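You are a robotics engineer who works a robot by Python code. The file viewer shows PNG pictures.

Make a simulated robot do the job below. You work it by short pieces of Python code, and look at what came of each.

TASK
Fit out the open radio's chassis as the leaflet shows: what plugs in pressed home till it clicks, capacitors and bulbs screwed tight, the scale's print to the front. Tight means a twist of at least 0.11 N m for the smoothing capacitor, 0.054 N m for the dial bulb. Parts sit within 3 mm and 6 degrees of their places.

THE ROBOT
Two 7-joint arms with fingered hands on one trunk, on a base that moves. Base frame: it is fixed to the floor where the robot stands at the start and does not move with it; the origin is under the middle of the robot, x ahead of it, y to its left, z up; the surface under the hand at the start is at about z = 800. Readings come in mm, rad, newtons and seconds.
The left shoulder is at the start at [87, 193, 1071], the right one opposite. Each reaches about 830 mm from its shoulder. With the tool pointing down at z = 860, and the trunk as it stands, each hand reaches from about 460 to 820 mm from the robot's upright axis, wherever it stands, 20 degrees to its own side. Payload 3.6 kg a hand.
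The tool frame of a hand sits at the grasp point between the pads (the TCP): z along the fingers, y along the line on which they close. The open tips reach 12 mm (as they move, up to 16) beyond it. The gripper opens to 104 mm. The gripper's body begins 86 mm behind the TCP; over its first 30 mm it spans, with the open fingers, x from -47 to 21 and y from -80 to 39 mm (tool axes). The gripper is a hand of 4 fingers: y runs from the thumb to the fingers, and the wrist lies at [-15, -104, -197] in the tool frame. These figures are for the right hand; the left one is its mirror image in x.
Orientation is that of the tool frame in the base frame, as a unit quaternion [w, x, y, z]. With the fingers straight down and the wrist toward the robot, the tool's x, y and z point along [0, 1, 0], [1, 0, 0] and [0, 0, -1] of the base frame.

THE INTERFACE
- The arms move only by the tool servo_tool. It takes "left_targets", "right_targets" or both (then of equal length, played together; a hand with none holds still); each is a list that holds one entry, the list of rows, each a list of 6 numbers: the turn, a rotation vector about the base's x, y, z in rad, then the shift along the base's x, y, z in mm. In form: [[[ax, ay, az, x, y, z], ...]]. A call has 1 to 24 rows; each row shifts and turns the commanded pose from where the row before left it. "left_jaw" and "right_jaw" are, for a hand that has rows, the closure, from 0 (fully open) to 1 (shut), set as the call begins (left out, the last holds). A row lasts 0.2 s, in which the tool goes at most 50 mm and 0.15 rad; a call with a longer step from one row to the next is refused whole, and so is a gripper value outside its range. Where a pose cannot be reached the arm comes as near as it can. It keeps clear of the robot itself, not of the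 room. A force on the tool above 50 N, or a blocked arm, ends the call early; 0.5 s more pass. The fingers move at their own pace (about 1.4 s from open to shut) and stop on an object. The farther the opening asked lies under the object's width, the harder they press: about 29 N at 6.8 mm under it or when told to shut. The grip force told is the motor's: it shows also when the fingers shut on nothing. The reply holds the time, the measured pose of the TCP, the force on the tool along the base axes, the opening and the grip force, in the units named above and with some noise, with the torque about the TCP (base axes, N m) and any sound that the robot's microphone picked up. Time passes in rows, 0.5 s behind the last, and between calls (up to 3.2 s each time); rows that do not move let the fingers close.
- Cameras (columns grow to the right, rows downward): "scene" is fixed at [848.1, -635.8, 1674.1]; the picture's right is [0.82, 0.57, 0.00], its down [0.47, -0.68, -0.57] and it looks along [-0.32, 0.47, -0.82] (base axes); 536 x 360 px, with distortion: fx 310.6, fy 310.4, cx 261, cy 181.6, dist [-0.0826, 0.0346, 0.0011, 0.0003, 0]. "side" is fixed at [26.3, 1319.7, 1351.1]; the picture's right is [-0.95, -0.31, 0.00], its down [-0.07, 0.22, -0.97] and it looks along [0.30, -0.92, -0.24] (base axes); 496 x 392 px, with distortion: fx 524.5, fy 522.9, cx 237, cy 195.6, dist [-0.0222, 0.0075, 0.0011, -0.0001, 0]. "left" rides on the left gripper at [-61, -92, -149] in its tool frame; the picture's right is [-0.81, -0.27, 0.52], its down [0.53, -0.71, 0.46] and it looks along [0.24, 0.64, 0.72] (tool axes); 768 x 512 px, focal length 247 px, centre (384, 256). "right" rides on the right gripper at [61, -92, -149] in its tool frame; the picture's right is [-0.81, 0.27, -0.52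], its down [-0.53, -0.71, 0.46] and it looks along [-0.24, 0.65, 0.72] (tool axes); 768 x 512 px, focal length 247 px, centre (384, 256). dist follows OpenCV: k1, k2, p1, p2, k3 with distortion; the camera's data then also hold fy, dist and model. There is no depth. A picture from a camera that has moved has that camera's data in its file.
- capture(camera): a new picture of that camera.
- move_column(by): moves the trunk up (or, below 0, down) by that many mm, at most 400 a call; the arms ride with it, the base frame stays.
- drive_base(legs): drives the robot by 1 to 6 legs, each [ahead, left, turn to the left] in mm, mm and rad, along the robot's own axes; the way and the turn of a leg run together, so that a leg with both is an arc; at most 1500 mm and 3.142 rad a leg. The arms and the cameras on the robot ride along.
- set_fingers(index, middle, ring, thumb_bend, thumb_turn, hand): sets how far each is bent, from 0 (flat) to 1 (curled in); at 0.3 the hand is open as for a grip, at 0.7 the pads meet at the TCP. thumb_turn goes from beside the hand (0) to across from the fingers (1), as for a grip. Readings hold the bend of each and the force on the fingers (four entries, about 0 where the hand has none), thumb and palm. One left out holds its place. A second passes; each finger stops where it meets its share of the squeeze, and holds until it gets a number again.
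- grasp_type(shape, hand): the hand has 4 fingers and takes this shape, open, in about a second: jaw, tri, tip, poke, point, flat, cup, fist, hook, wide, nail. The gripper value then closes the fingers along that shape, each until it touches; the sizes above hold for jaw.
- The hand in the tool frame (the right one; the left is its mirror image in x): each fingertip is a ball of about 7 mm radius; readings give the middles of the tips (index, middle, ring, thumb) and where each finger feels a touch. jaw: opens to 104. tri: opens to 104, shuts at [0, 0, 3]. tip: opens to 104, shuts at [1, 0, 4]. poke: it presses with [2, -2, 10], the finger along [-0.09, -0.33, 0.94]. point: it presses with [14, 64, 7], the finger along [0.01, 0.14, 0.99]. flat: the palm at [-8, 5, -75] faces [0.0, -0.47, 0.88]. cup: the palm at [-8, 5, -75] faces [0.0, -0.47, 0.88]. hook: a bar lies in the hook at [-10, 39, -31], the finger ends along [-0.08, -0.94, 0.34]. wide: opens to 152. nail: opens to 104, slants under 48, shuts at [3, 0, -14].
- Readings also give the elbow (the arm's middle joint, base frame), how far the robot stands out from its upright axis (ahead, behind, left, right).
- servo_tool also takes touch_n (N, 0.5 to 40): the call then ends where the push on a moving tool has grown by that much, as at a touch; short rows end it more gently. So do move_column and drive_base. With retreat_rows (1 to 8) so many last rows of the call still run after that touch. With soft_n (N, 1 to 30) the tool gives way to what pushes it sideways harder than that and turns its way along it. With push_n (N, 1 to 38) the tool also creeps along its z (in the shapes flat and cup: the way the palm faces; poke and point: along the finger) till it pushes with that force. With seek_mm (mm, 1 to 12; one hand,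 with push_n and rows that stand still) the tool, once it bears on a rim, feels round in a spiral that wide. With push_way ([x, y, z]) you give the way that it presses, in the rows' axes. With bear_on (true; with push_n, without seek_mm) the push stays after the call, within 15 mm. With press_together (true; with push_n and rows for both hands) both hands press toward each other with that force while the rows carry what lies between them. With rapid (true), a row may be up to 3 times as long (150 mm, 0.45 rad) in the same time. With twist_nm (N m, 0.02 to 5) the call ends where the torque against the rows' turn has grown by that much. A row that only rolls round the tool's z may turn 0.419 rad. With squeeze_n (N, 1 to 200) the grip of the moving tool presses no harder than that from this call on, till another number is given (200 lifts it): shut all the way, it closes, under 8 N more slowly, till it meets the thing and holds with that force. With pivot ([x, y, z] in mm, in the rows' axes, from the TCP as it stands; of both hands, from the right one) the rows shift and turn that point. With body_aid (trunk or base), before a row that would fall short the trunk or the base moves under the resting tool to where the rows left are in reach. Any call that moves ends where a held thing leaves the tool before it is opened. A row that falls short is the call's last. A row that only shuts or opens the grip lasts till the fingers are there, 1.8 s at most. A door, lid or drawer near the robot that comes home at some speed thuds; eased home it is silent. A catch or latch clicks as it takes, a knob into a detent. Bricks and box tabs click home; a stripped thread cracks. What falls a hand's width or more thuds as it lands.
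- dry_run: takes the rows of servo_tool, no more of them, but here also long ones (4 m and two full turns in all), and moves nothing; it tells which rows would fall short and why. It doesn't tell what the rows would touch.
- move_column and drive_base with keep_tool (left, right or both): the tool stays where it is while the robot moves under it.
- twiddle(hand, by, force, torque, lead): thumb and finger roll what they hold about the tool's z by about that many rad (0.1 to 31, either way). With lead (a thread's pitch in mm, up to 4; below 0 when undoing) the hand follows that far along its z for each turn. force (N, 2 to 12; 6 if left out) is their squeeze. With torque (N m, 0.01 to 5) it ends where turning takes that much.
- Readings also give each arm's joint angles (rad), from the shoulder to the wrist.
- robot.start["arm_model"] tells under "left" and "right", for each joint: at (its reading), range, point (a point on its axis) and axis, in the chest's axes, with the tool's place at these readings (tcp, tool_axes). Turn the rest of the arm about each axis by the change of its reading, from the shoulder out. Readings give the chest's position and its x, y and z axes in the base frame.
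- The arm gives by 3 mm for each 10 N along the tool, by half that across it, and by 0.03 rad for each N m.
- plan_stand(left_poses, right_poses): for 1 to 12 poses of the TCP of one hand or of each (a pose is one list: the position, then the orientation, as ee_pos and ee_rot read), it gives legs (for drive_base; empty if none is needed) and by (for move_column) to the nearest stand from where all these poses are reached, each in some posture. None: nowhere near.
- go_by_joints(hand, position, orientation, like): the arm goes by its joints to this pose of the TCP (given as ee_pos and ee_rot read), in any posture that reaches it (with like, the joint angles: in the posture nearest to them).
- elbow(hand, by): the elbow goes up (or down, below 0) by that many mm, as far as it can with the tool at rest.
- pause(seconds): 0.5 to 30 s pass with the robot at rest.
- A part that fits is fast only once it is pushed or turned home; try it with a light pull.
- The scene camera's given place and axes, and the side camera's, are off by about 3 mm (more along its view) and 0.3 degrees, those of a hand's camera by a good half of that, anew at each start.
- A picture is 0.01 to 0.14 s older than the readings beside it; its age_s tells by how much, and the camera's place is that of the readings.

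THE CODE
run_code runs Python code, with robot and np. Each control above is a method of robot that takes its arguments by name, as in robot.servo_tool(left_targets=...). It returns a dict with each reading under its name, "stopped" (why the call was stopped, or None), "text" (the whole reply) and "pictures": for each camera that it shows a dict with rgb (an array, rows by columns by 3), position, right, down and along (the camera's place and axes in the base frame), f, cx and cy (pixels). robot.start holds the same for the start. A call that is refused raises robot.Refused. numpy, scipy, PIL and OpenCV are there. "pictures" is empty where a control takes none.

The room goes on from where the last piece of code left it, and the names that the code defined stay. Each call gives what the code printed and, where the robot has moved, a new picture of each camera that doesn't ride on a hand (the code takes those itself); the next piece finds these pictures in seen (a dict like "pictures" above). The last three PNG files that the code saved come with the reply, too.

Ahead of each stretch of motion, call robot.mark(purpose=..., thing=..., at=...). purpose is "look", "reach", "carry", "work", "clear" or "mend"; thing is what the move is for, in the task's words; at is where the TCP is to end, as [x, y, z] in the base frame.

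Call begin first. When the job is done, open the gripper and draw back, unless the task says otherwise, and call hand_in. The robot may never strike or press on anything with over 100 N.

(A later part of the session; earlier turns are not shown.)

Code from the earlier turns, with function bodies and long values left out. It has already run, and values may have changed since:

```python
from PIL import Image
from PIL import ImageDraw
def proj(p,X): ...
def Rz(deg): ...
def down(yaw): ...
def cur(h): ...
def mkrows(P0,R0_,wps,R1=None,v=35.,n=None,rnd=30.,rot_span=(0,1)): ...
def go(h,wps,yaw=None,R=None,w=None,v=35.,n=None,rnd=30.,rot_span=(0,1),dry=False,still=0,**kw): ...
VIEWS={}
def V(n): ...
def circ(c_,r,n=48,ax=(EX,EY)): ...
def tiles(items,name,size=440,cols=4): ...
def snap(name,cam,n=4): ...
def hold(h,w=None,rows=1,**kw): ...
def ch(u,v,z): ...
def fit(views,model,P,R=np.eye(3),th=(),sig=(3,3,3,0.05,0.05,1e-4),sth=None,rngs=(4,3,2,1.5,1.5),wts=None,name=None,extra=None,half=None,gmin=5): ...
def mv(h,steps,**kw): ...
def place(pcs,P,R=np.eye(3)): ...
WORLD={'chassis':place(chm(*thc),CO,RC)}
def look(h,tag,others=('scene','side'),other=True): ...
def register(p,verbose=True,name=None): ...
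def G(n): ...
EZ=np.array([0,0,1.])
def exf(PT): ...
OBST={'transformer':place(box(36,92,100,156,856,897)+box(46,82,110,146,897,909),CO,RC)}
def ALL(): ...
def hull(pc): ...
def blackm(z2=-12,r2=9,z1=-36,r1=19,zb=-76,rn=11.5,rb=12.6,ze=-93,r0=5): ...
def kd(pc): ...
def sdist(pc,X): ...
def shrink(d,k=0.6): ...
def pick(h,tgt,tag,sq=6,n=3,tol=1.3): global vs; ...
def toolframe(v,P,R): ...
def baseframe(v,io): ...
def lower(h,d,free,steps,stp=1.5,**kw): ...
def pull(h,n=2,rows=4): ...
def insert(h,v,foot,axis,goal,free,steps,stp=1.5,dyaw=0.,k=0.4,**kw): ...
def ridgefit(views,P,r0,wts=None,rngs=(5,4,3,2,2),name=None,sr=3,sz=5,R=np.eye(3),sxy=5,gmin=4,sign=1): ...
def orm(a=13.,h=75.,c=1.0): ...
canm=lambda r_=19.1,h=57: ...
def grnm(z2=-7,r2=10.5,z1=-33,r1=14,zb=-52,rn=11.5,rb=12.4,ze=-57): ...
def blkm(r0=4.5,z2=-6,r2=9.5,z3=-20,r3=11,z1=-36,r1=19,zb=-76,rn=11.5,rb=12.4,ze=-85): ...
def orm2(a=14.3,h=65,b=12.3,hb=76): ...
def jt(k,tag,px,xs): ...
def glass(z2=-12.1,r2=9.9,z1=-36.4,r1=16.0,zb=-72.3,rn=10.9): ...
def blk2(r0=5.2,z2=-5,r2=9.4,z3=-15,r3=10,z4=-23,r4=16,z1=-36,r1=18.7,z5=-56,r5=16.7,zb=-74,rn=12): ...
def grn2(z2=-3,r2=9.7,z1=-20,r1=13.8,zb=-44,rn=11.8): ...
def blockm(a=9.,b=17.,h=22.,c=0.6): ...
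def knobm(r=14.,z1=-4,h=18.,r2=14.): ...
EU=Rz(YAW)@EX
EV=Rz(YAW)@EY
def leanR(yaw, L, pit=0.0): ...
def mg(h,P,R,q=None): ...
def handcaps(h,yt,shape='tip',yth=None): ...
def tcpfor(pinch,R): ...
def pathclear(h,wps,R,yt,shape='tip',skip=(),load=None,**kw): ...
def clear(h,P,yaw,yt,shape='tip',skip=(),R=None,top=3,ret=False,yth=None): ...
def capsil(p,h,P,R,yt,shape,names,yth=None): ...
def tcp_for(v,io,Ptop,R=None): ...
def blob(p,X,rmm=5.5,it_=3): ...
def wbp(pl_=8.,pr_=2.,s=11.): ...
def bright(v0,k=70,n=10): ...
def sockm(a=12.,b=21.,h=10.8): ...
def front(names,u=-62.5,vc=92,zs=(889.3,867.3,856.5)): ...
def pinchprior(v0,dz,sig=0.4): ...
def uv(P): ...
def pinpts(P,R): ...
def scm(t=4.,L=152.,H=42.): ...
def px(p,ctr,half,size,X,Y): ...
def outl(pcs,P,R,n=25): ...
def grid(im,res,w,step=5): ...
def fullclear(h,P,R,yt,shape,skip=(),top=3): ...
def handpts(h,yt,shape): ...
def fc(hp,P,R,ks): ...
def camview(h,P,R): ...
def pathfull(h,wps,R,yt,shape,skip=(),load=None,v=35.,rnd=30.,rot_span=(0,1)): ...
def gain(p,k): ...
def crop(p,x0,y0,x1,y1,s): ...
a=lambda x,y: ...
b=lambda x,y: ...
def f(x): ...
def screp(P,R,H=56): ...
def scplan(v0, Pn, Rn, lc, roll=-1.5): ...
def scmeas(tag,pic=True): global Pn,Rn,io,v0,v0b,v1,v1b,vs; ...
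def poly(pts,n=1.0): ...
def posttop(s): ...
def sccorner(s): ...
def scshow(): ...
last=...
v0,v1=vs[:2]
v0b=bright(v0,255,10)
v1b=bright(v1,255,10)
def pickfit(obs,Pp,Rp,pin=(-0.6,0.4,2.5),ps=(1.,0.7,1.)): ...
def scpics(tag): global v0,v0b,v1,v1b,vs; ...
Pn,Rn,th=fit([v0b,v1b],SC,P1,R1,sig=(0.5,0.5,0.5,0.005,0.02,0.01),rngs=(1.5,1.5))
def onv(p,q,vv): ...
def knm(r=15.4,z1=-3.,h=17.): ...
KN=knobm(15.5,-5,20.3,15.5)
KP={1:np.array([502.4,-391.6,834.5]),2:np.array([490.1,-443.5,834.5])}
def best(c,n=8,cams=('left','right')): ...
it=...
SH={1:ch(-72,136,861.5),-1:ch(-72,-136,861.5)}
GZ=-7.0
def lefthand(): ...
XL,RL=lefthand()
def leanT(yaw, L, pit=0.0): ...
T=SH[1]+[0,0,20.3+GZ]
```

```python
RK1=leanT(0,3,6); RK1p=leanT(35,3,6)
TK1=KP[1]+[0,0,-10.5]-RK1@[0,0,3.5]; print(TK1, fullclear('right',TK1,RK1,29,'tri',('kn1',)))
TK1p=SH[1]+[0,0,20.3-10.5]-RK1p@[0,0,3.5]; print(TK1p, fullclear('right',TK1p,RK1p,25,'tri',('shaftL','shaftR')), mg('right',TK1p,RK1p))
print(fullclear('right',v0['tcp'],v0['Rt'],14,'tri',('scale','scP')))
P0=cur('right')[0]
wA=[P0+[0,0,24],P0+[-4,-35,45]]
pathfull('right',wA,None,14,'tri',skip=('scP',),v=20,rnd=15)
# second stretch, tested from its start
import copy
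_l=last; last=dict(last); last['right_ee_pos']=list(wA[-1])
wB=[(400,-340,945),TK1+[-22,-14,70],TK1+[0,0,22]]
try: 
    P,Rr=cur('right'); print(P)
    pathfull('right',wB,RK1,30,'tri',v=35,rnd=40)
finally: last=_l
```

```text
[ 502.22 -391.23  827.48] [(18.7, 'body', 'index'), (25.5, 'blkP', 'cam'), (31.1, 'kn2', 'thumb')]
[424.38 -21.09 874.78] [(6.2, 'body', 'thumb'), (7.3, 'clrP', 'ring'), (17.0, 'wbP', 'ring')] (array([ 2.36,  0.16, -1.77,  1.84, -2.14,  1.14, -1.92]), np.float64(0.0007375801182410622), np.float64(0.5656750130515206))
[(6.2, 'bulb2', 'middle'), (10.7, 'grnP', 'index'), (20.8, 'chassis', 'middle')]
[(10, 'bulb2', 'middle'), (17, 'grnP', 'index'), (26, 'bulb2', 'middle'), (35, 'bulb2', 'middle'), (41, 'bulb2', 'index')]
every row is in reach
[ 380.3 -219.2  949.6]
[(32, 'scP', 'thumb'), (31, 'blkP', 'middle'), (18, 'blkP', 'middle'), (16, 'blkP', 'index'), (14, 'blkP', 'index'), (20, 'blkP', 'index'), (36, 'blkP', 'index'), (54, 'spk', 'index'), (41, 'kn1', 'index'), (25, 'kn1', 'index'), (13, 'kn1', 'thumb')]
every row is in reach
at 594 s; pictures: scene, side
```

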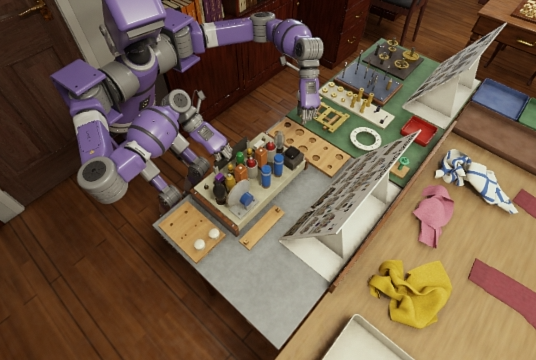

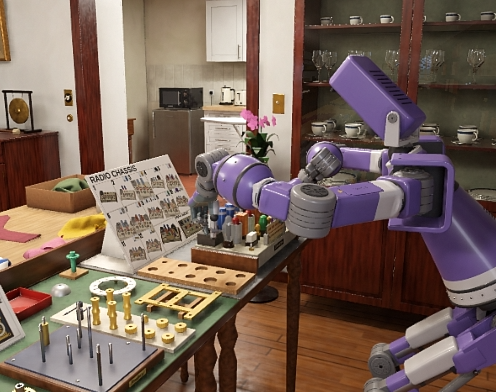

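```python
robot.mark(purpose='clear',thing='scale',at=[float(x) for x in wA[-1]])
r=hold('right',w=13)
r=go('right',wA,v=20,rnd=15)
wB=[(382,-355,955),TK1+[-18,-24,75],TK1+[0,0,22]]
pathfull('right',wB,RK1,30,'tri',v=35,rnd=45)
t=robot.dry_run(right_targets=[mkrows(*cur('right'),wB,RK1,35,None,45)])['text']
if 'every row' in t:
    robot.mark(purpose='reach',thing='knob',at=[float(x) for x in TK1])
    r=go('right',wB,R=RK1,w=45,v=35,rnd=45,still=1)
    print(r['right_fingertips'])
    vs=look('right','n1a',other=False); v0=vs[0]
    Pq,_,_=fit([v0],KN,KP[1],sig=(1.5,1.5,0.3,1e-3,1e-3,1e-4))
    im=Image.fromarray(v0['rgb']).resize((1536,1024),Image.BICUBIC); d=ImageDraw.Draw(im)
    for q in proj(v0,np.vstack([circ(KP[1]+[0,0,z],15.5,30) for z in(-5,-20.3)]))*2: d.ellipse([q[0]-1,q[1]-1,q[0]+1,q[1]+1],fill=(0,255,255))
    im.save('a.png')
    vl=register(snap('n1l','left',8),False); Image.fromarray(crop(vl,480,0,720,260,4)).save('b.png')
```

```text
right pos [384.3, -183.7, 904.4] yaw -7.6 z [0.119, 0.177, -0.977] F [-0.6, 0.6, -0.5] M [0.03, 0.02, 0.01] w 11.3 g 0.1 ff [0.1, 0.1, 0.1, 0.0, 0.0, 0.1]
t 595.3 stopped: None | right joints allow a turn about the tool's z of: [4.887, -1.222]
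right pos [382.0, -218.2, 949.1] yaw -7.6 z [0.121, 0.178, -0.977] F [-0.9, 0.4, -0.1] M [-0.02, 0.0, 0.0] w 12.8 g 0.0 ff [0.0, 0.0, 0.0, 0.1, 0.1, 0.0]
t 596.8 stopped: None | right joints allow a turn about the tool's z of: [4.887, -1.047]
[(33, 'scP', 'thumb'), (36, 'scP', 'thumb'), (28, 'blkP', 'middle'), (28, 'blkP', 'middle'), (32, 'blkP', 'index'), (38, 'blkP', 'index'), (43, 'blkP', 'index'), (55, 'blkP', 'index'), (59, 'kn1', 'index'), (41, 'kn1', 'index'), (25, 'kn1', 'index'), (13, 'kn1', 'thumb')]
every row is in reach
right pos [500.6, -392.7, 848.8] yaw 0.3 z [0.052, -0.103, -0.993] F [-0.6, 0.2, 0.1] M [0.0, -0.02, 0.01] w 44.3 g 0.0 ff [0.1, 0.0, 0.0, 0.0, 0.1, 0.0]
t 599.8 stopped: None | right joints allow a turn about the tool's z of: [5.411, -0.524]
[[8.8, 30.1, 3.9], [-8.5, 30.1, 3.0], [-24.8, -7.4, -55.2], [0.4, -31.3, 2.8]]
reg right TCP true [ 499.82 -392.68  851.49] d [-0.78  0.02  2.69] toolz [0.053, -0.111, -0.992] yaw -0.0
P [ 502.68 -392.78  834.55] axis [0.0, 0.0, 1.0] yaw 0.0 th [] sd [0.44 0.43 0.29] [0.06 0.06 0.01] []
at 600 s; pictures: scene, side, a.png, b.png
```

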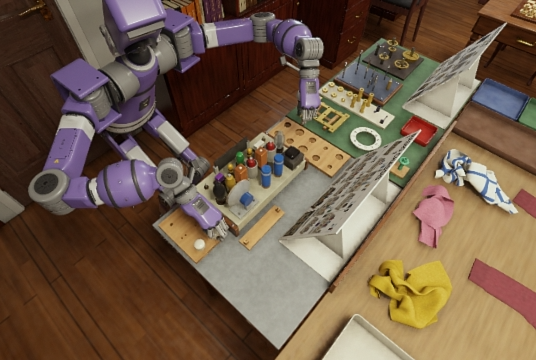

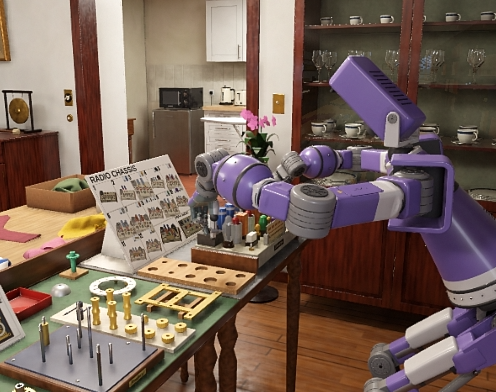

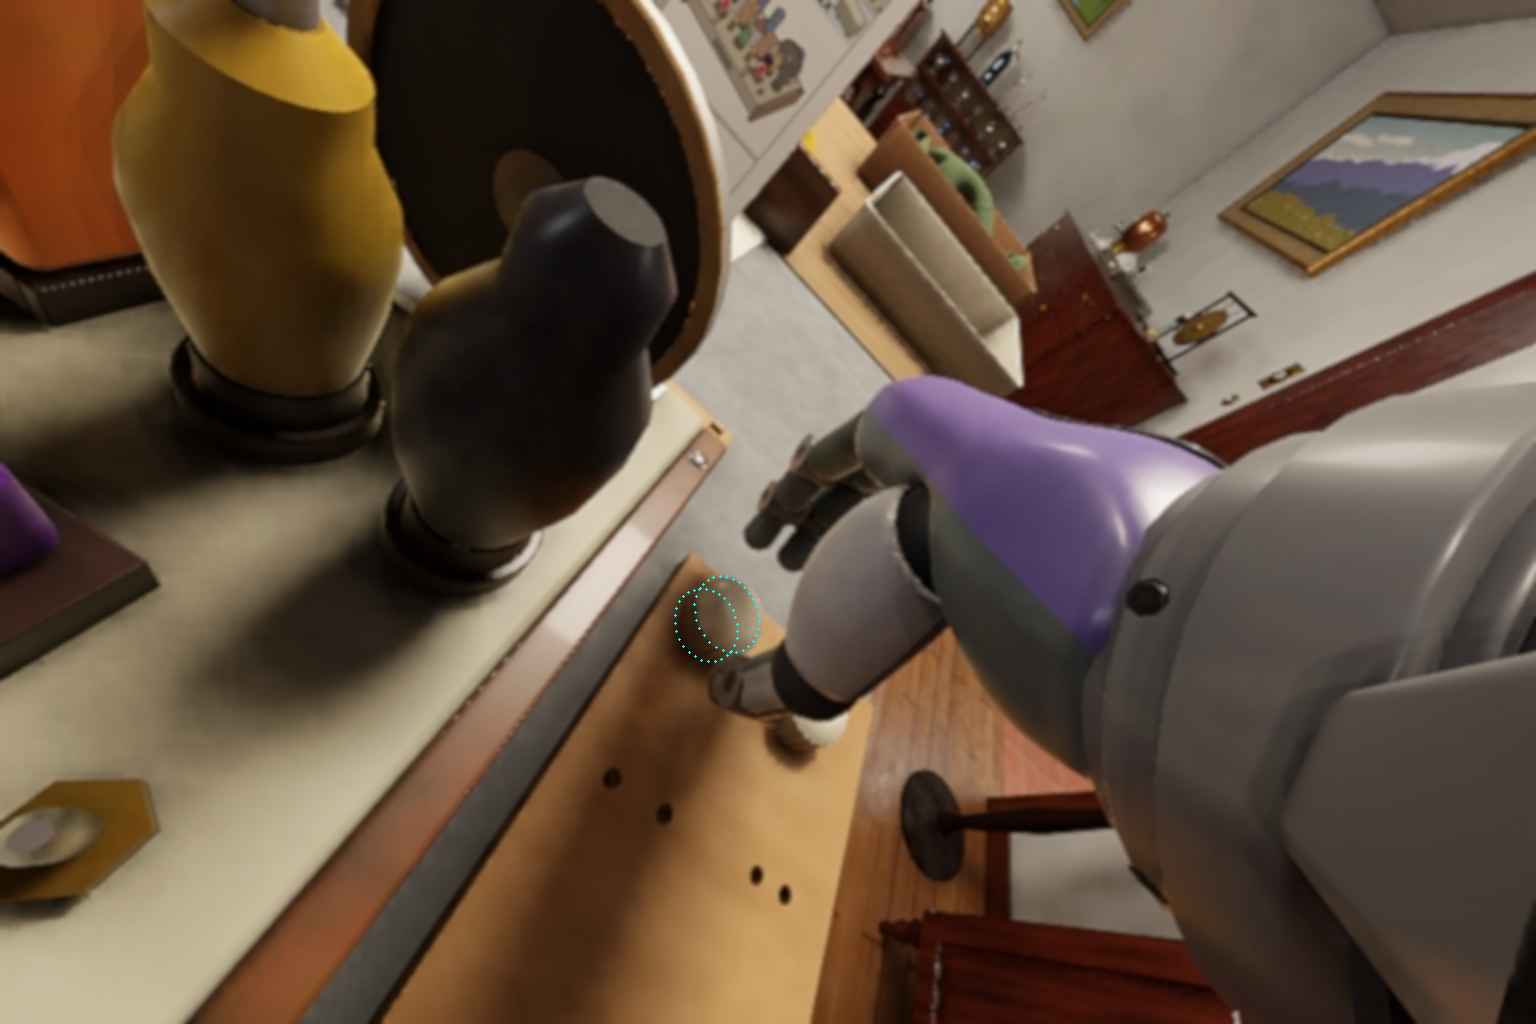

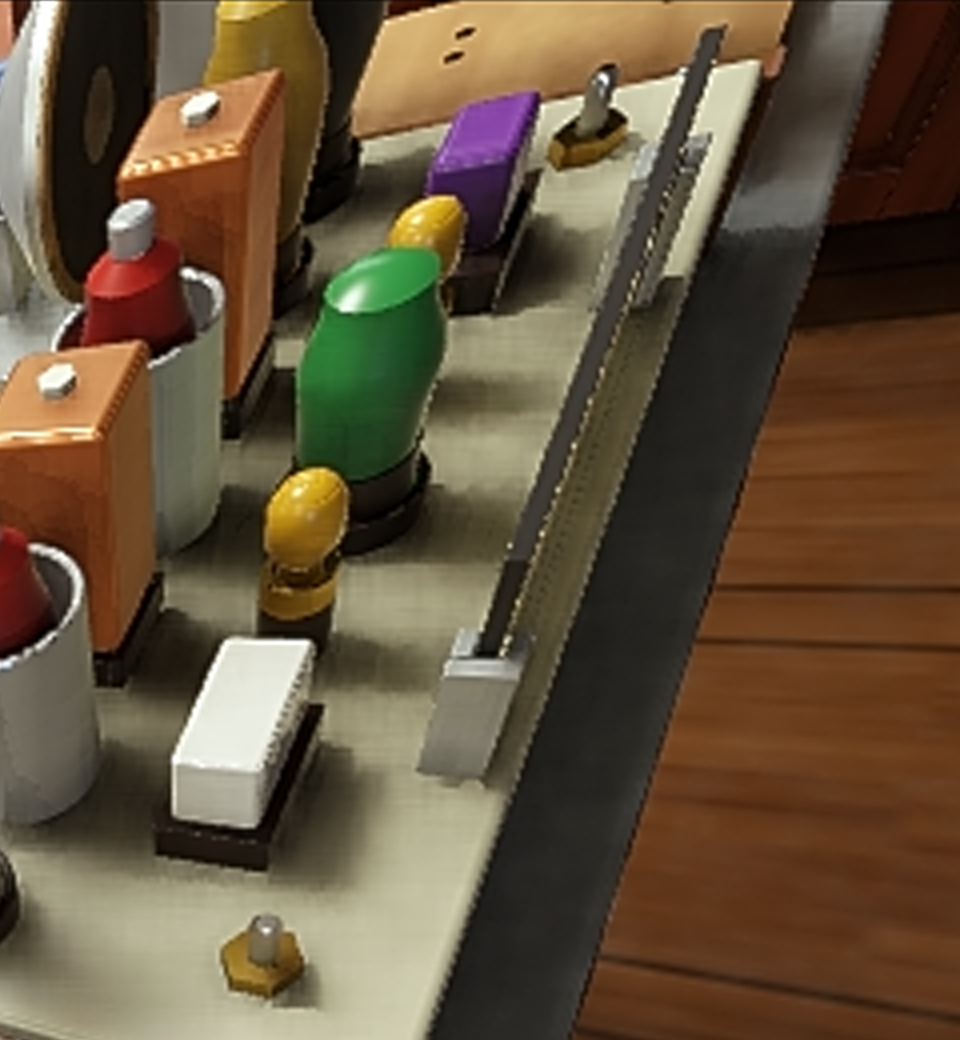

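```python
d=np.array([2.0,0.7,-23.3])
r=mv('right',[(d[0]*0.5,d[1]*0.5,-5),(d[0]*0.5,d[1]*0.5,-7.5),(0,0,-7),(0,0,d[2]+19.5)],touch_n=3)
if not r['stopped']:
    r=hold('right',w=0,squeeze_n=12)
    print(r['right_fingertips'],r['right_touch'])
vs=look('right','n2a',other=False); v0=vs[0]
vb=bright(v0,150,10)
Pq,Rq,_=fit([vb],KN,KP[1],sig=(1.5,1.5,0.3,0.02,0.02,1e-4),name='a.png')
print(v0['Rt'].T@(Pq+[0,0,-10.5]-v0['tcp']))
```

```text
right pos [500.8, -391.2, 828.2] yaw 0.3 z [0.052, -0.103, -0.993] F [0.0, 0.7, 0.0] M [0.02, 0.03, 0.01] w 44.4 g 0.1 ff [0.0, 0.0, 0.0, 0.0, 0.4, 0.0]
t 601.6 stopped: stopped in row 4 (right hand): the force on the tool changed by as much as was asked; the commanded pose now lies on the row's line, as far along as the tool got | right joints allow a turn about the tool's z of: [5.411, -0.524] / stopped in row 4 (right hand): the force on the tool changed by as much as was asked; the commanded pose now lies on the row's line, as far along as the tool got
reg right TCP true [ 502.8  -390.    827.27] d [ 2.    1.2  -0.93] toolz [0.05, -0.098, -0.994] yaw 0.2
P [ 501.2  -389.53  834.41] axis [0.008, -0.003, 1.0] yaw 0.0 th [] sd [0.44 0.42 0.29] [1.1  1.09 0.01] []
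[ 0.8  -1.76  3.21]
at 602 s; pictures: scene, side, a.png
```

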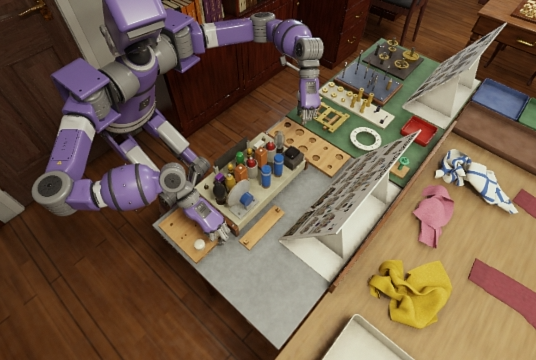

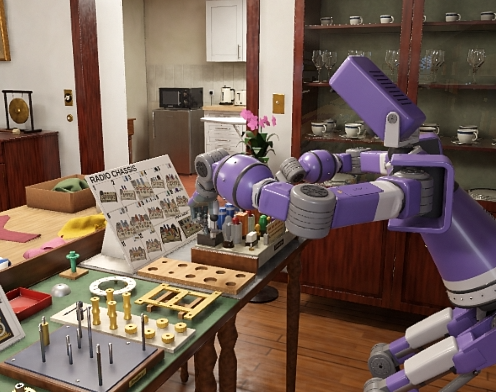

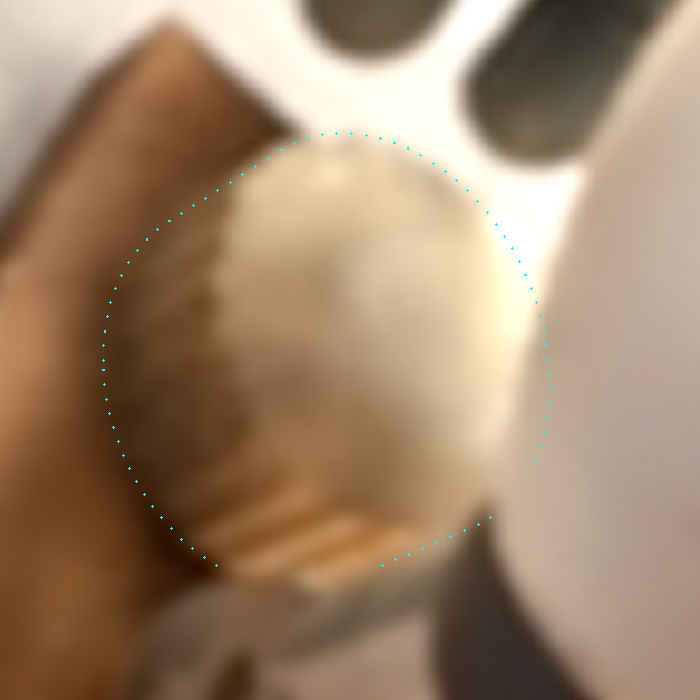

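```python
r=mv('right',[(-0.7,0,0.8)]+[(0,0,0)]*3,w=0,squeeze_n=12)
print(r['right_fingertips'],r['right_touch'])
vs=look('right','n3a',other=False); v0=vs[0]
vb=bright(v0,150,10)
Pq,Rq,_=fit([vb],KN,[502,-390.7,834.5],sig=(1.5,1.5,0.3,0.03,0.03,1e-4),name='a.png')
print(v0['Rt'].T@(Pq+[0,0,-10.5]-v0['tcp']))
```

```text
right pos [500.0, -391.3, 828.5] yaw 0.3 z [0.052, -0.103, -0.993] F [0.8, 0.0, -0.1] M [0.0, -0.02, -0.03] w 23.3 g 8.6 ff [3.0, 3.1, 0.1, 0.1, 6.1, 0.0]
t 602.9 stopped: None | right joints allow a turn about the tool's z of: [5.411, -0.524]
[[9.6, 17.3, 3.9], [-9.2, 19.0, 4.3], [-24.6, -6.6, -56.3], [-1.4, -20.9, 3.2]] [[7.3, 14.0, 4.1], [-6.3, 15.3, 4.1], None, [0.4, -15.9, 3.0]]
reg right TCP true [ 501.67 -389.68  828.4 ] d [ 1.67  1.62 -0.1 ] toolz [0.052, -0.097, -0.994] yaw 0.3
P [ 502.09 -389.96  834.5 ] axis [-0.007, -0.002, 1.0] yaw -0.0 th [] sd [0.61 0.49 0.29] [1.51 1.56 0.01] []
[0.15 0.19 4.42]
at 603 s; pictures: scene, side, a.png
```

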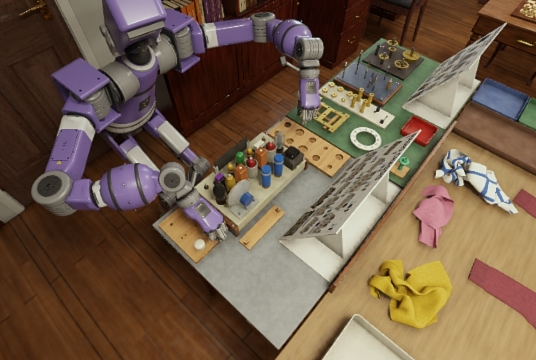

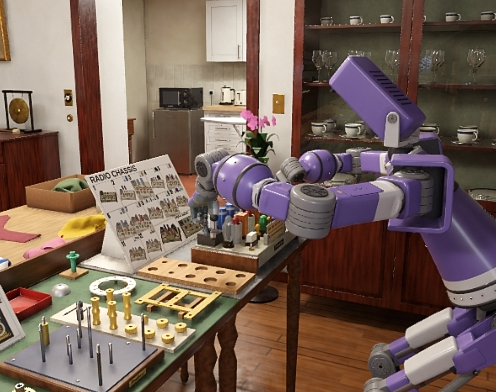

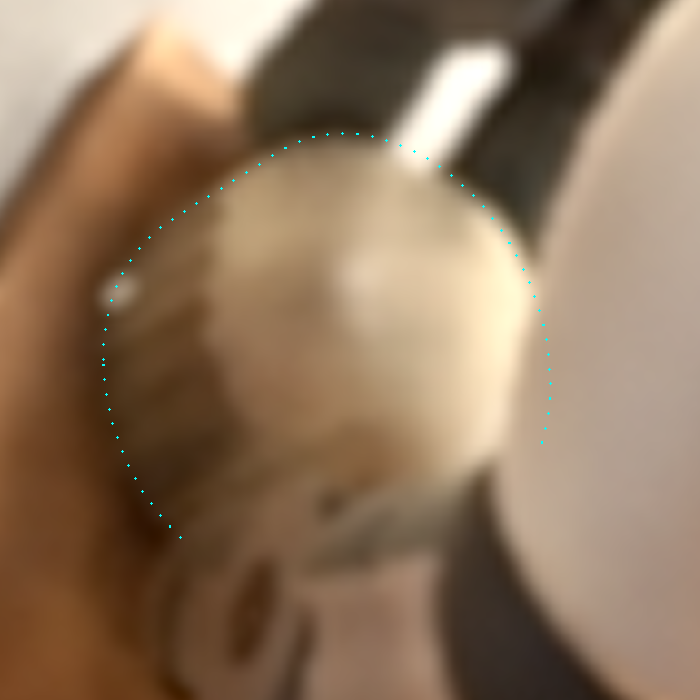

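```python
OBST.pop('kn1',None)
io=(v0['Rt'].T@(np.array([502.0,-390.1,834.5])-v0['tcp']),v0['Rt'].T@np.eye(3))
load=io[0]+np.vstack([circ((0,0,z),15.5,12) for z in(-5,-20.3)])@io[1].T
RT=Rz(35)@cur('right')[1]
TH=SH[1]+[0,0,14+7+20.3]-RT@io[0]; print(TH)
P0=cur('right')[0]
wps=[P0+[0,0,50],(415,-385,950),(372,-270,962),(392,-60,955),TH+[-3,0,28],TH]
pathfull('right',wps,RT,21,'tri',load=load,v=36,rnd=40,rot_span=(0.4,0.92))
print(len(mkrows(*cur('right'),wps,RT,36,None,40,(0.4,0.92))))
```

```text
[424.25 -21.17 896.69]
[(21, 'body', 'index'), (24, 'body', 'index'), (30, 'body', 'load'), (41, 'body', 'load'), (52, 'blkP', 'index'), (49, 'blkP', 'index'), (42, 'blkP', 'index'), (30, 'blkP', 'index'), (30, 'blkP', 'index'), (35, 'blkP', 'middle'), (35, 'scP', 'load'), (34, 'scP', 'load'), (33, 'scP', 'load'), (32, 'scP', 'load'), (31, 'scP', 'load'), (30, 'scP', 'load'), (26, 'scP', 'load'), (23, 'scP', 'load'), (27, 'wbP', 'load'), (17, 'wbP', 'load'), (13, 'clrP', 'ring')]
every row is in reach
21
at 603 s; pictures: scene, side
```

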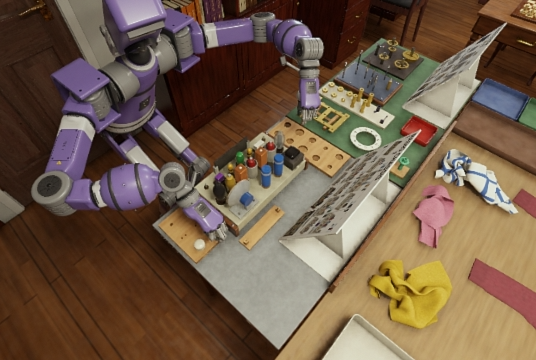

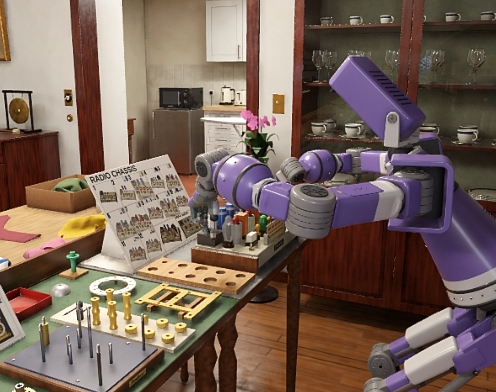

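```python
robot.mark(purpose='carry',thing='knob',at=[float(x) for x in TH-[0,0,21]])
r=go('right',wps,R=RT,v=33,rnd=40,rot_span=(0.4,0.92),still=1)
print(r['right_fingertips'],r['right_touch'])
def knmeas(tag,s,sig=(1.5,1.5,1.5,0.06,0.06,1e-4),k=255,useleft=True):
    global vs,v0,v1,Pn,Rn,io,v0b,v1b
    vs=look('right',tag,others=()); v0,v1=vs[:2]; v0b=bright(v0,k,10); v1b=bright(v1,255,10)
    Pp=v0['tcp']+v0['Rt']@io[0]; Rp=v0['Rt']@io[1]
    ft=Pp-Rp[:,2]*20.3; print('prior foot',(uv(ft)-uv(SH[s])).round(2),ft[2].round(2))
    c0=Pp-Rp[:,2]*10
    Pn,Rn,_=fit([v0b,v1b] if useleft else [v0b],KN,Pp,Rp,sig=sig,name='a.png',half=38)
    ft=Pn-Rn[:,2]*20.3; print('foot',(uv(ft)-uv(SH[s])).round(2),ft[2].round(2),'tilt u,v',np.degrees([Rn[:,2]@EU,Rn[:,2]@EV]).round(1))
knmeas('n4a',1)
```

```text
right pos [426.2, -21.2, 897.2] yaw 35.5 z [0.1, -0.054, -0.993] F [0.6, 0.5, -0.1] M [-0.03, 0.02, -0.02] w 23.8 g 12.0 ff [6.0, 5.8, 0.1, 0.0, 11.4, 0.0]
t 608.0 stopped: None | right joints allow a turn about the tool's z of: [1.571, -0.524]
[[9.6, 17.3, 3.9], [-9.2, 19.0, 4.3], [-25.0, -3.9, -65.3], [1.2, -20.0, 2.7]] [[6.1, 14.0, 4.3], [-6.6, 14.7, 3.4], None, [-0.3, -14.3, 2.7]]
reg right TCP true [425.79 -20.82 897.55] d [-0.41  0.38  0.35] toolz [0.102, -0.054, -0.993] yaw 35.4
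prior foot [1.57 0.44] 883.35
P [426.43 -20.34 903.7 ] axis [-0.04, 0.003, 0.999] yaw 35.1 th [] sd [0.55 0.44 0.35] [2.09 2.14 0.01] []
foot [2.37 1.19] 883.42 tilt u,v [-2.3 -0.1]
at 608 s; pictures: scene, side, a.png
```

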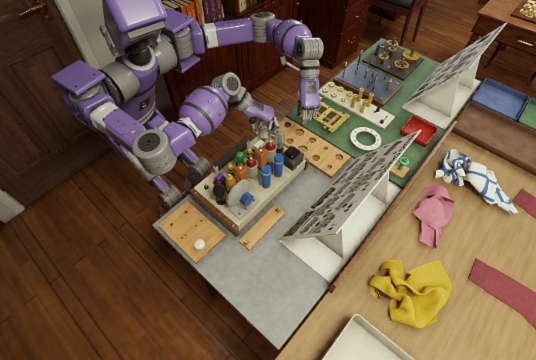

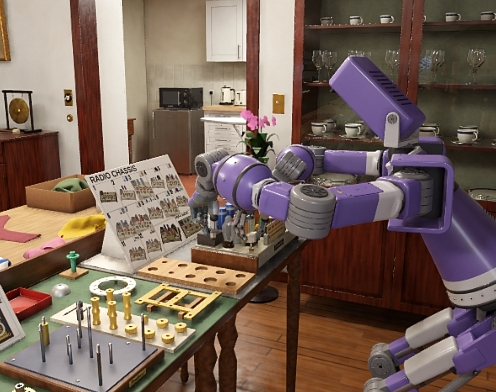

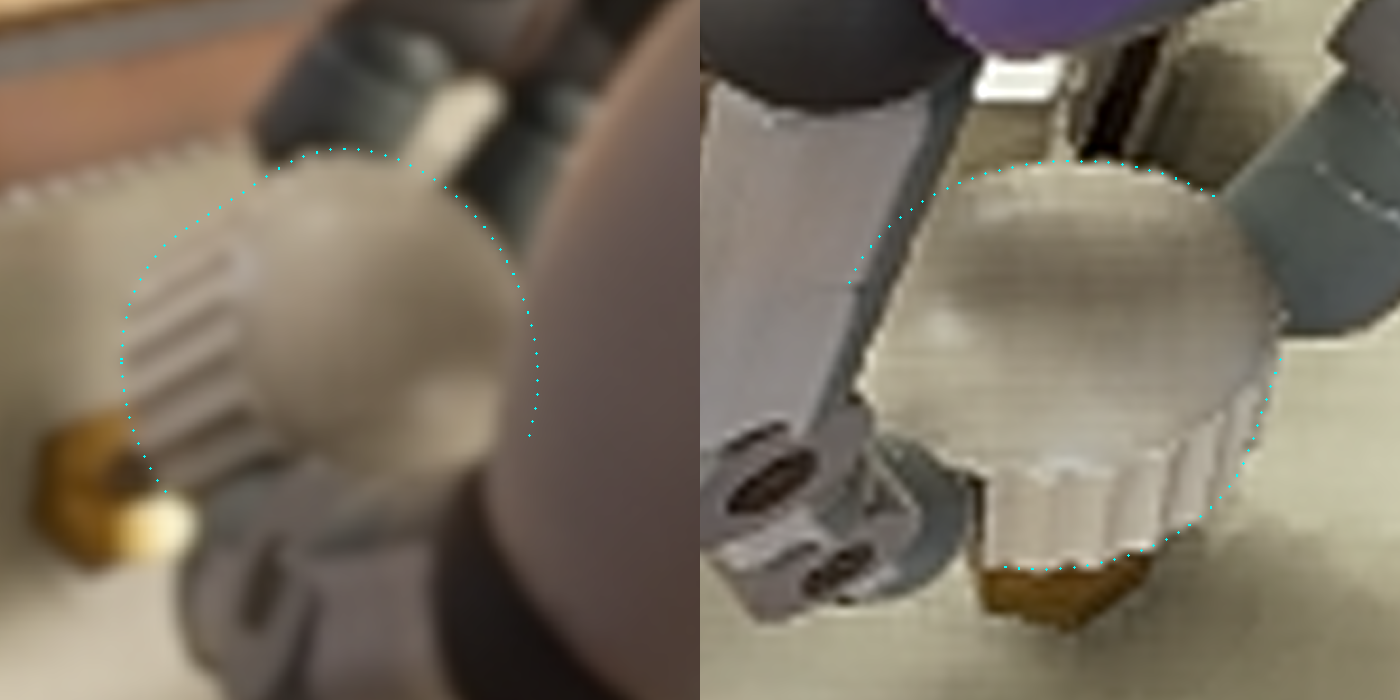

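```python
d=-1.7*EU-0.6*EV
robot.mark(purpose='work',thing='knob',at=[float(x) for x in TH-[0,0,21]])
r=mv('right',[(d[0]*0.6,d[1]*0.6,-2),(d[0]*0.4,d[1]*0.4,-2.5),(0,0,-1.7)],touch_n=3)
knmeas('n5a',1,sig=(1.5,1.5,1.,0.03,0.03,1e-4))
X=np.vstack([Pn+circ((0,0,z),15.5,40)@Rn.T for z in(-5,-20.3)]+[circ(SH[1],3,12)])
tiles([(v0b,Pn-[0,0,12],36,X),(v1b,Pn-[0,0,12],36,X)],'a.png',700,2)
```

```text
right pos [424.5, -21.2, 891.2] yaw 35.4 z [0.098, -0.053, -0.994] F [-0.4, 0.7, -0.6] M [0.02, 0.01, -0.01] w 23.8 g 12.1 ff [6.0, 5.9, 0.0, 0.1, 11.6, 0.1]
t 609.1 stopped: None | right joints allow a turn about the tool's z of: [1.571, -0.698]
reg right TCP true [424.09 -21.03 890.73] d [-0.41  0.17 -0.47] toolz [0.102, -0.053, -0.993] yaw 35.4
prior foot [-0.1   0.04] 876.54
P [425.09 -20.59 896.69] axis [-0.013, 0.008, 1.0] yaw 35.1 th [] sd [0.4  0.34 0.31] [1.44 1.48 0.01] []
foot [0.54 0.62] 876.39 tilt u,v [-0.8  0.3]
at 609 s; pictures: scene, side, a.png
```

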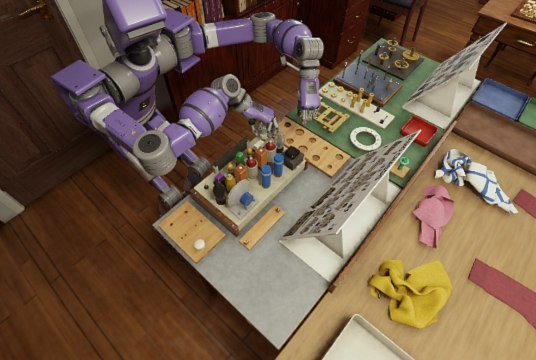

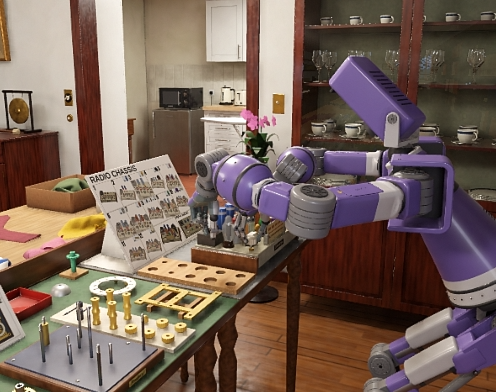

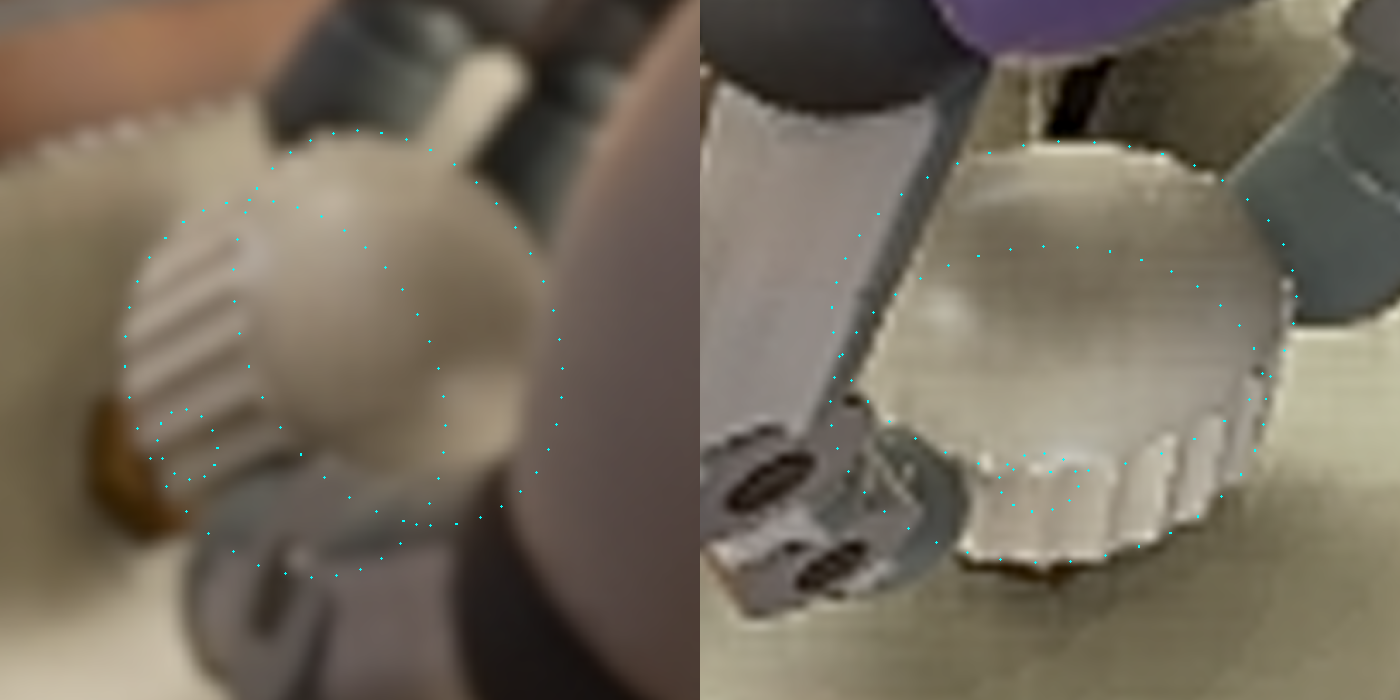

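```python
d=-0.25*EU-0.3*EV
r=mv('right',[(d[0],d[1],-1.2)]+[(0,0,-1.5)]*12,touch_n=6)
print(r['text'][-200:])
knmeas('n6a',1,sig=(1.5,1.5,1.5,0.03,0.03,1e-4))
```

```text
right pos [423.4, -21.1, 876.6] yaw 35.4 z [0.104, -0.06, -0.993] F [-0.3, -0.3, 2.1] M [0.0, 0.04, -0.03] w 21.9 g 11.8 ff [6.0, 6.4, 0.0, 0.0, 12.1, 0.1]
t 612.3 stopped: stopped in row 13 (right hand): the force on the tool changed by as much as was asked; the commanded pose now lies on the row's line, as far along as the tool got | right joints allow a turn about the tool's z of: [1.571, -0.698] / heard: snap / stopped in row 13 (right hand): the force on the tool changed by as much as was asked; the commanded pose now lies on the row's line, as far along as the tool got
0.5654, -0.0023, 0.8248]]
heard: snap
stopped in row 13 (right hand): the force on the tool changed by as much as was asked; the commanded pose now lies on the row's line, as far along as the tool got
reg right TCP true [423.36 -21.03 876.89] d [-0.04  0.07  0.29] toolz [0.106, -0.062, -0.992] yaw 35.4
prior foot [-0.76 -0.16] 862.7
P [424.22 -20.8  883.27] axis [-0.022, 0.014, 1.0] yaw 35.0 th [] sd [0.41 0.34 0.3 ] [1.4  1.39 0.01] []
foot [-0.11  0.2 ] 862.98 tilt u,v [-1.3  0.6]
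at 612 s; pictures: scene, side, a.png
```

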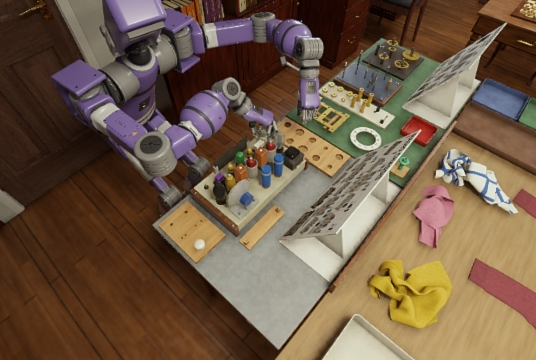

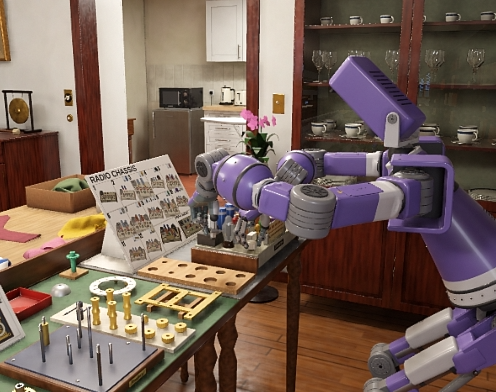

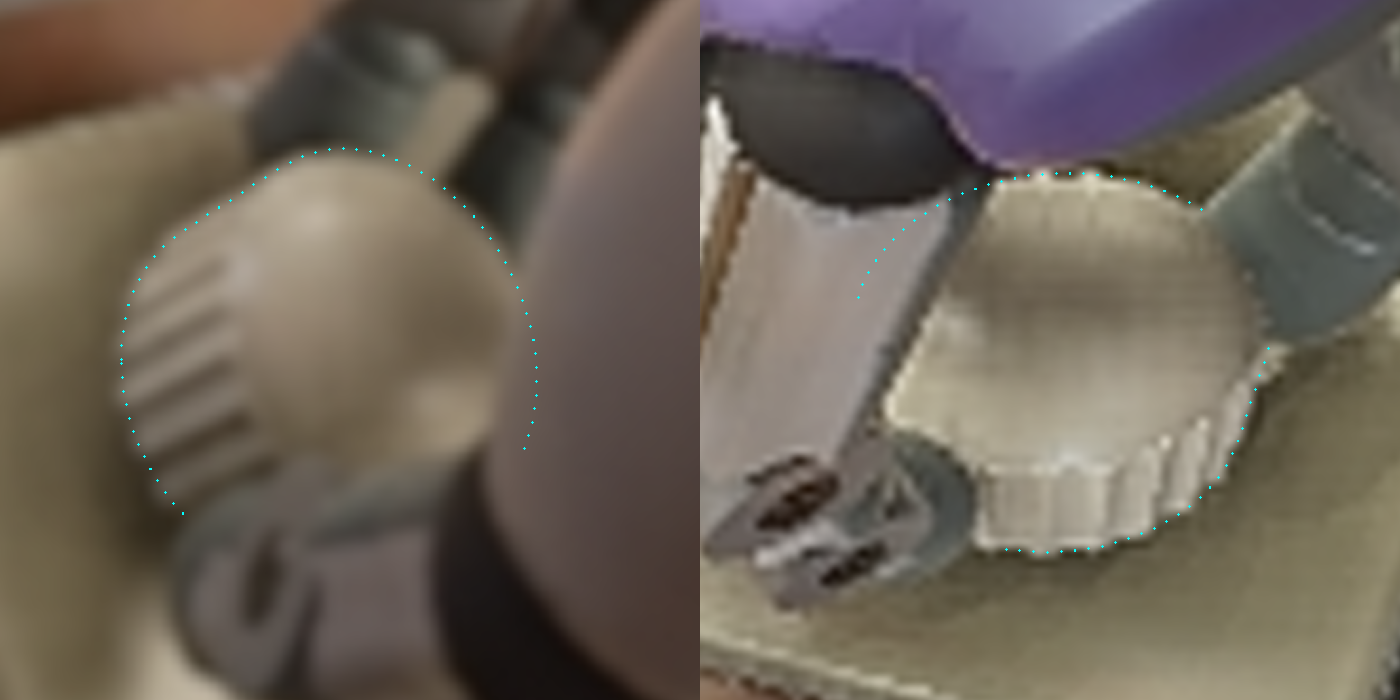

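```python
r=mv('right',[(0,0,0.5)]*3+[(0,0,0)]*2)
WORLD['knL']=place(KN,ch(-72,136,883.0)); OBST.pop('shaftL',None)
RK2=leanT(-25,0,0); TK2=KP[2]+[0,0,-9.5]-RK2@[0,0,3.5]; print(TK2,fullclear('right',TK2,RK2,29,'tri',('kn2',)))
print(fullclear('right',v0['tcp'],v0['Rt'],25.5,'tri',('knL',)))
P0=cur('right')[0]
wA=[P0+[-2,0,36],(392,-60,955),(372,-270,965),(400,-400,945),TK2+[-8,0,62],TK2+[0,0,22]]
pathfull('right',wA,RK2,26,'tri',skip=('knL',),v=38,rnd=40,rot_span=(0.1,0.8))
```

```text
right pos [423.3, -21.6, 876.7] yaw 35.5 z [0.103, -0.062, -0.993] F [-0.2, 2.7, -2.4] M [0.01, 0.03, 0.04] w 22.2 g 11.6 ff [7.0, 6.6, 0.1, 0.0, 12.0, 0.0]
t 613.3 stopped: None | right joints allow a turn about the tool's z of: [1.571, -0.698]
[ 490.1 -443.5  828.5] [(27.4, 'blkP', 'cam'), (64.1, 'spk', 'cam'), (71.9, 'yelP', 'cam')]
[(8.3, 'body', 'thumb'), (8.7, 'clrP', 'ring'), (19.1, 'wbP', 'ring')]
[(10, 'clrP', 'ring'), (17, 'clrP', 'middle'), (23, 'scP', 'thumb'), (25, 'scP', 'thumb'), (35, 'scP', 'thumb'), (36, 'scP', 'index'), (33, 'grnP', 'middle'), (35, 'grnP', 'index'), (43, 'scP', 'index'), (45, 'scP', 'index'), (38, 'blkP', 'middle'), (35, 'blkP', 'index'), (40, 'blkP', 'index'), (57, 'blkP', 'index'), (76, 'blkP', 'index'), (76, 'kn2', 'index'), (58, 'kn2', 'index'), (43, 'kn2', 'index'), (27, 'kn2', 'index'), (13, 'kn2', 'thumb')]
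every row is in reach
at 613 s; pictures: scene, side
```

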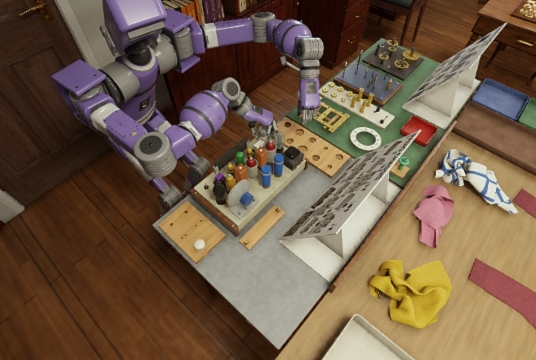

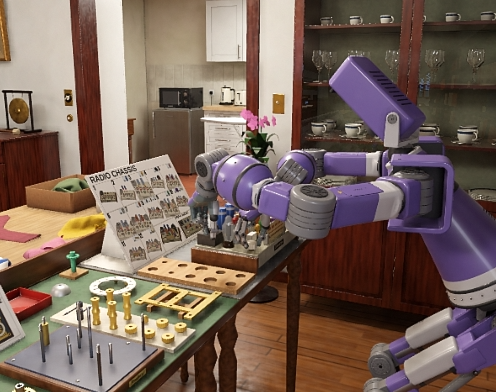

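```python
c=fullclear('right',v0['tcp'],v0['Rt'],29,'tri',('knL',)); print(c)
assert c[0][0]>5
robot.mark(purpose='clear',thing='knob',at=[float(x) for x in wA[0]])
r=hold('right',w=41)
robot.mark(purpose='reach',thing='knob',at=[float(x) for x in TK2])
r=go('right',wA,R=RK2,v=36,rnd=40,rot_span=(0.1,0.8),still=1)
print(r['right_fingertips'])
vs=look('right','n7a',other=False); v0=vs[0]
Pq,_,_=fit([bright(v0,200,10)],KN,KP[2],sig=(1.5,1.5,0.3,1e-3,1e-3,1e-4),name='a.png',half=40)
vl=register(snap('n7l','left',8),False)
Pl,Rl,_=fit([vl],KN,ch(-72,136,883),sig=(0.3,0.3,2,0.01,0.01,1e-4),name='b.png',half=40); print(uv(Pl),Pl[2])
```

```text
[(8.2, 'body', 'thumb'), (8.7, 'clrP', 'ring'), (19.1, 'wbP', 'ring')]
right pos [423.5, -21.7, 877.0] yaw 35.4 z [0.104, -0.06, -0.993] F [0.4, 0.6, 0.5] M [0.0, 0.0, 0.03] w 39.9 g 0.0 ff [0.1, 0.1, 0.0, 0.0, 0.0, 0.0]
t 614.7 stopped: None | right joints allow a turn about the tool's z of: [1.571, -0.698]
right pos [490.1, -445.2, 850.8] yaw -25.1 z [-0.002, 0.003, -1.0] F [-1.8, -0.1, 0.7] M [0.01, -0.01, 0.0] w 40.0 g 0.1 ff [0.0, 0.0, 0.0, 0.0, 0.1, 0.0]
t 619.4 stopped: None | right joints allow a turn about the tool's z of: [5.061, -0.873]
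[[8.1, 27.4, 4.6], [-9.2, 28.3, 4.1], [-25.2, -6.5, -56.8], [-0.7, -29.3, 2.2]]
reg right TCP true [ 488.86 -443.57  850.01] d [-1.24  1.63 -0.79] toolz [-0.004, 0.004, -1.0] yaw -25.4
P [ 487.72 -442.73  834.45] axis [0.0, 0.0, 1.0] yaw 0.0 th [] sd [0.24 0.25 0.29] [0.06 0.06 0.01] []
P [424.74 -21.18 883.24] axis [0.003, -0.001, 1.0] yaw 0.0 th [] sd [0.16 0.27 0.51] [0.56 0.52 0.01] []
[-72.02 136.1 ] 883.2432305665393
at 619 s; pictures: scene, side, a.png, b.png
```

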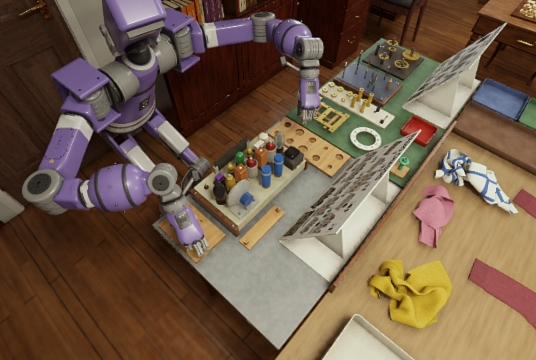

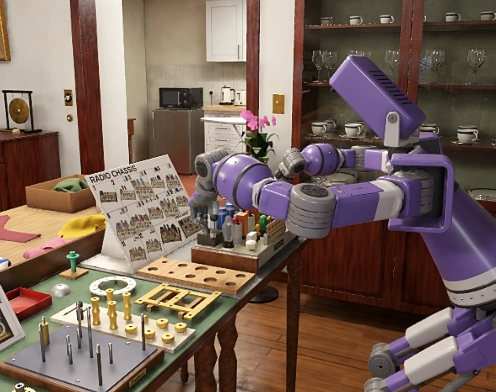

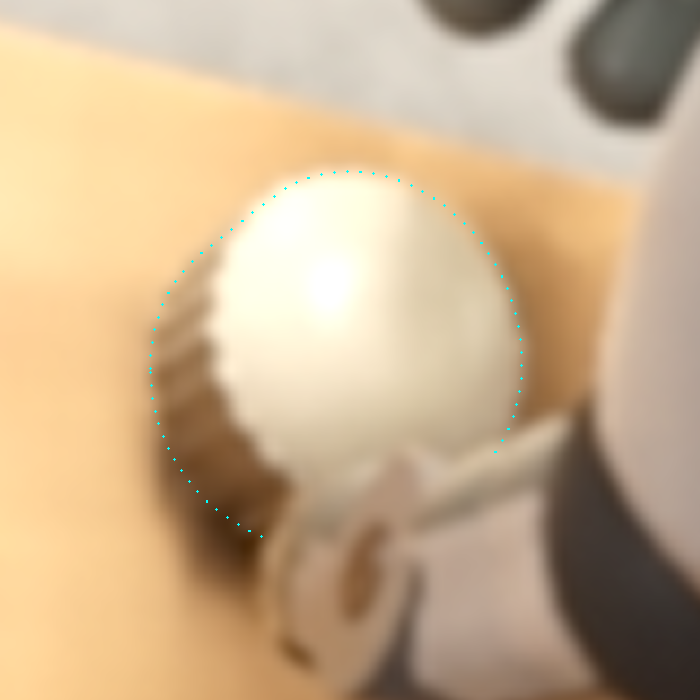

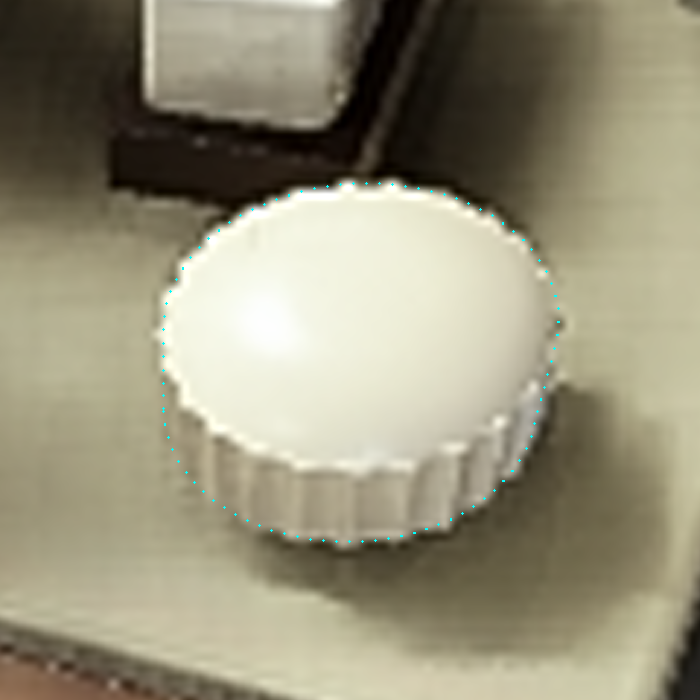

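```python
d=np.array([-0.6,0.4,-21.3])
r=mv('right',[(d[0]*0.5,d[1]*0.5,-5),(d[0]*0.5,d[1]*0.5,-7),(0,0,-6),(0,0,d[2]+18)],touch_n=3)
if not r['stopped']:
    r=hold('right',w=0,squeeze_n=12)
    print(r['right_fingertips'],r['right_touch'])
vs=look('right','n8a',other=False); v0=vs[0]
vb=bright(v0,200,10)
Pq,Rq,_=fit([vb],KN,[488.5,-443,834.5],sig=(1.5,1.5,0.3,0.02,0.02,1e-4),name='a.png',half=40)
print(v0['Rt'].T@(Pq+[0,0,-9.5]-v0['tcp']))
```

```text
right pos [490.9, -442.1, 830.6] yaw -25.1 z [-0.002, 0.003, -1.0] F [-0.3, -0.1, 0.2] M [0.02, -0.02, 0.0] w 40.0 g 0.0 ff [0.1, 0.0, 0.0, 0.1, 0.1, 0.1]
t 620.8 stopped: None | right joints allow a turn about the tool's z of: [5.236, -0.873]
right pos [490.8, -441.8, 830.4] yaw -25.1 z [-0.002, 0.003, -1.0] F [-0.1, 0.2, 0.5] M [0.01, 0.05, 0.0] w 26.6 g 12.0 ff [5.1, 4.7, 0.0, 0.0, 9.5, 0.0]
t 621.9 stopped: None | right joints allow a turn about the tool's z of: [5.236, -0.873]
[[8.7, 20.2, 3.7], [-9.5, 21.0, 3.0], [-24.8, -6.8, -57.8], [-0.1, -19.0, 3.5]] [[7.3, 14.8, 3.9], [-7.9, 15.8, 2.9], None, [-1.5, -14.2, 3.1]]
reg right TCP true [ 488.97 -442.48  832.9 ] d [-1.83 -0.68  2.5 ] toolz [0.003, -0.007, -1.0] yaw -25.6
P [ 492.1  -446.33  834.66] axis [-0.006, 0.012, 1.0] yaw 0.0 th [] sd [0.35 0.45 0.3 ] [1.1  1.09 0.01] []
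[-2.08  4.44  7.78]
at 622 s; pictures: scene, side, a.png
```

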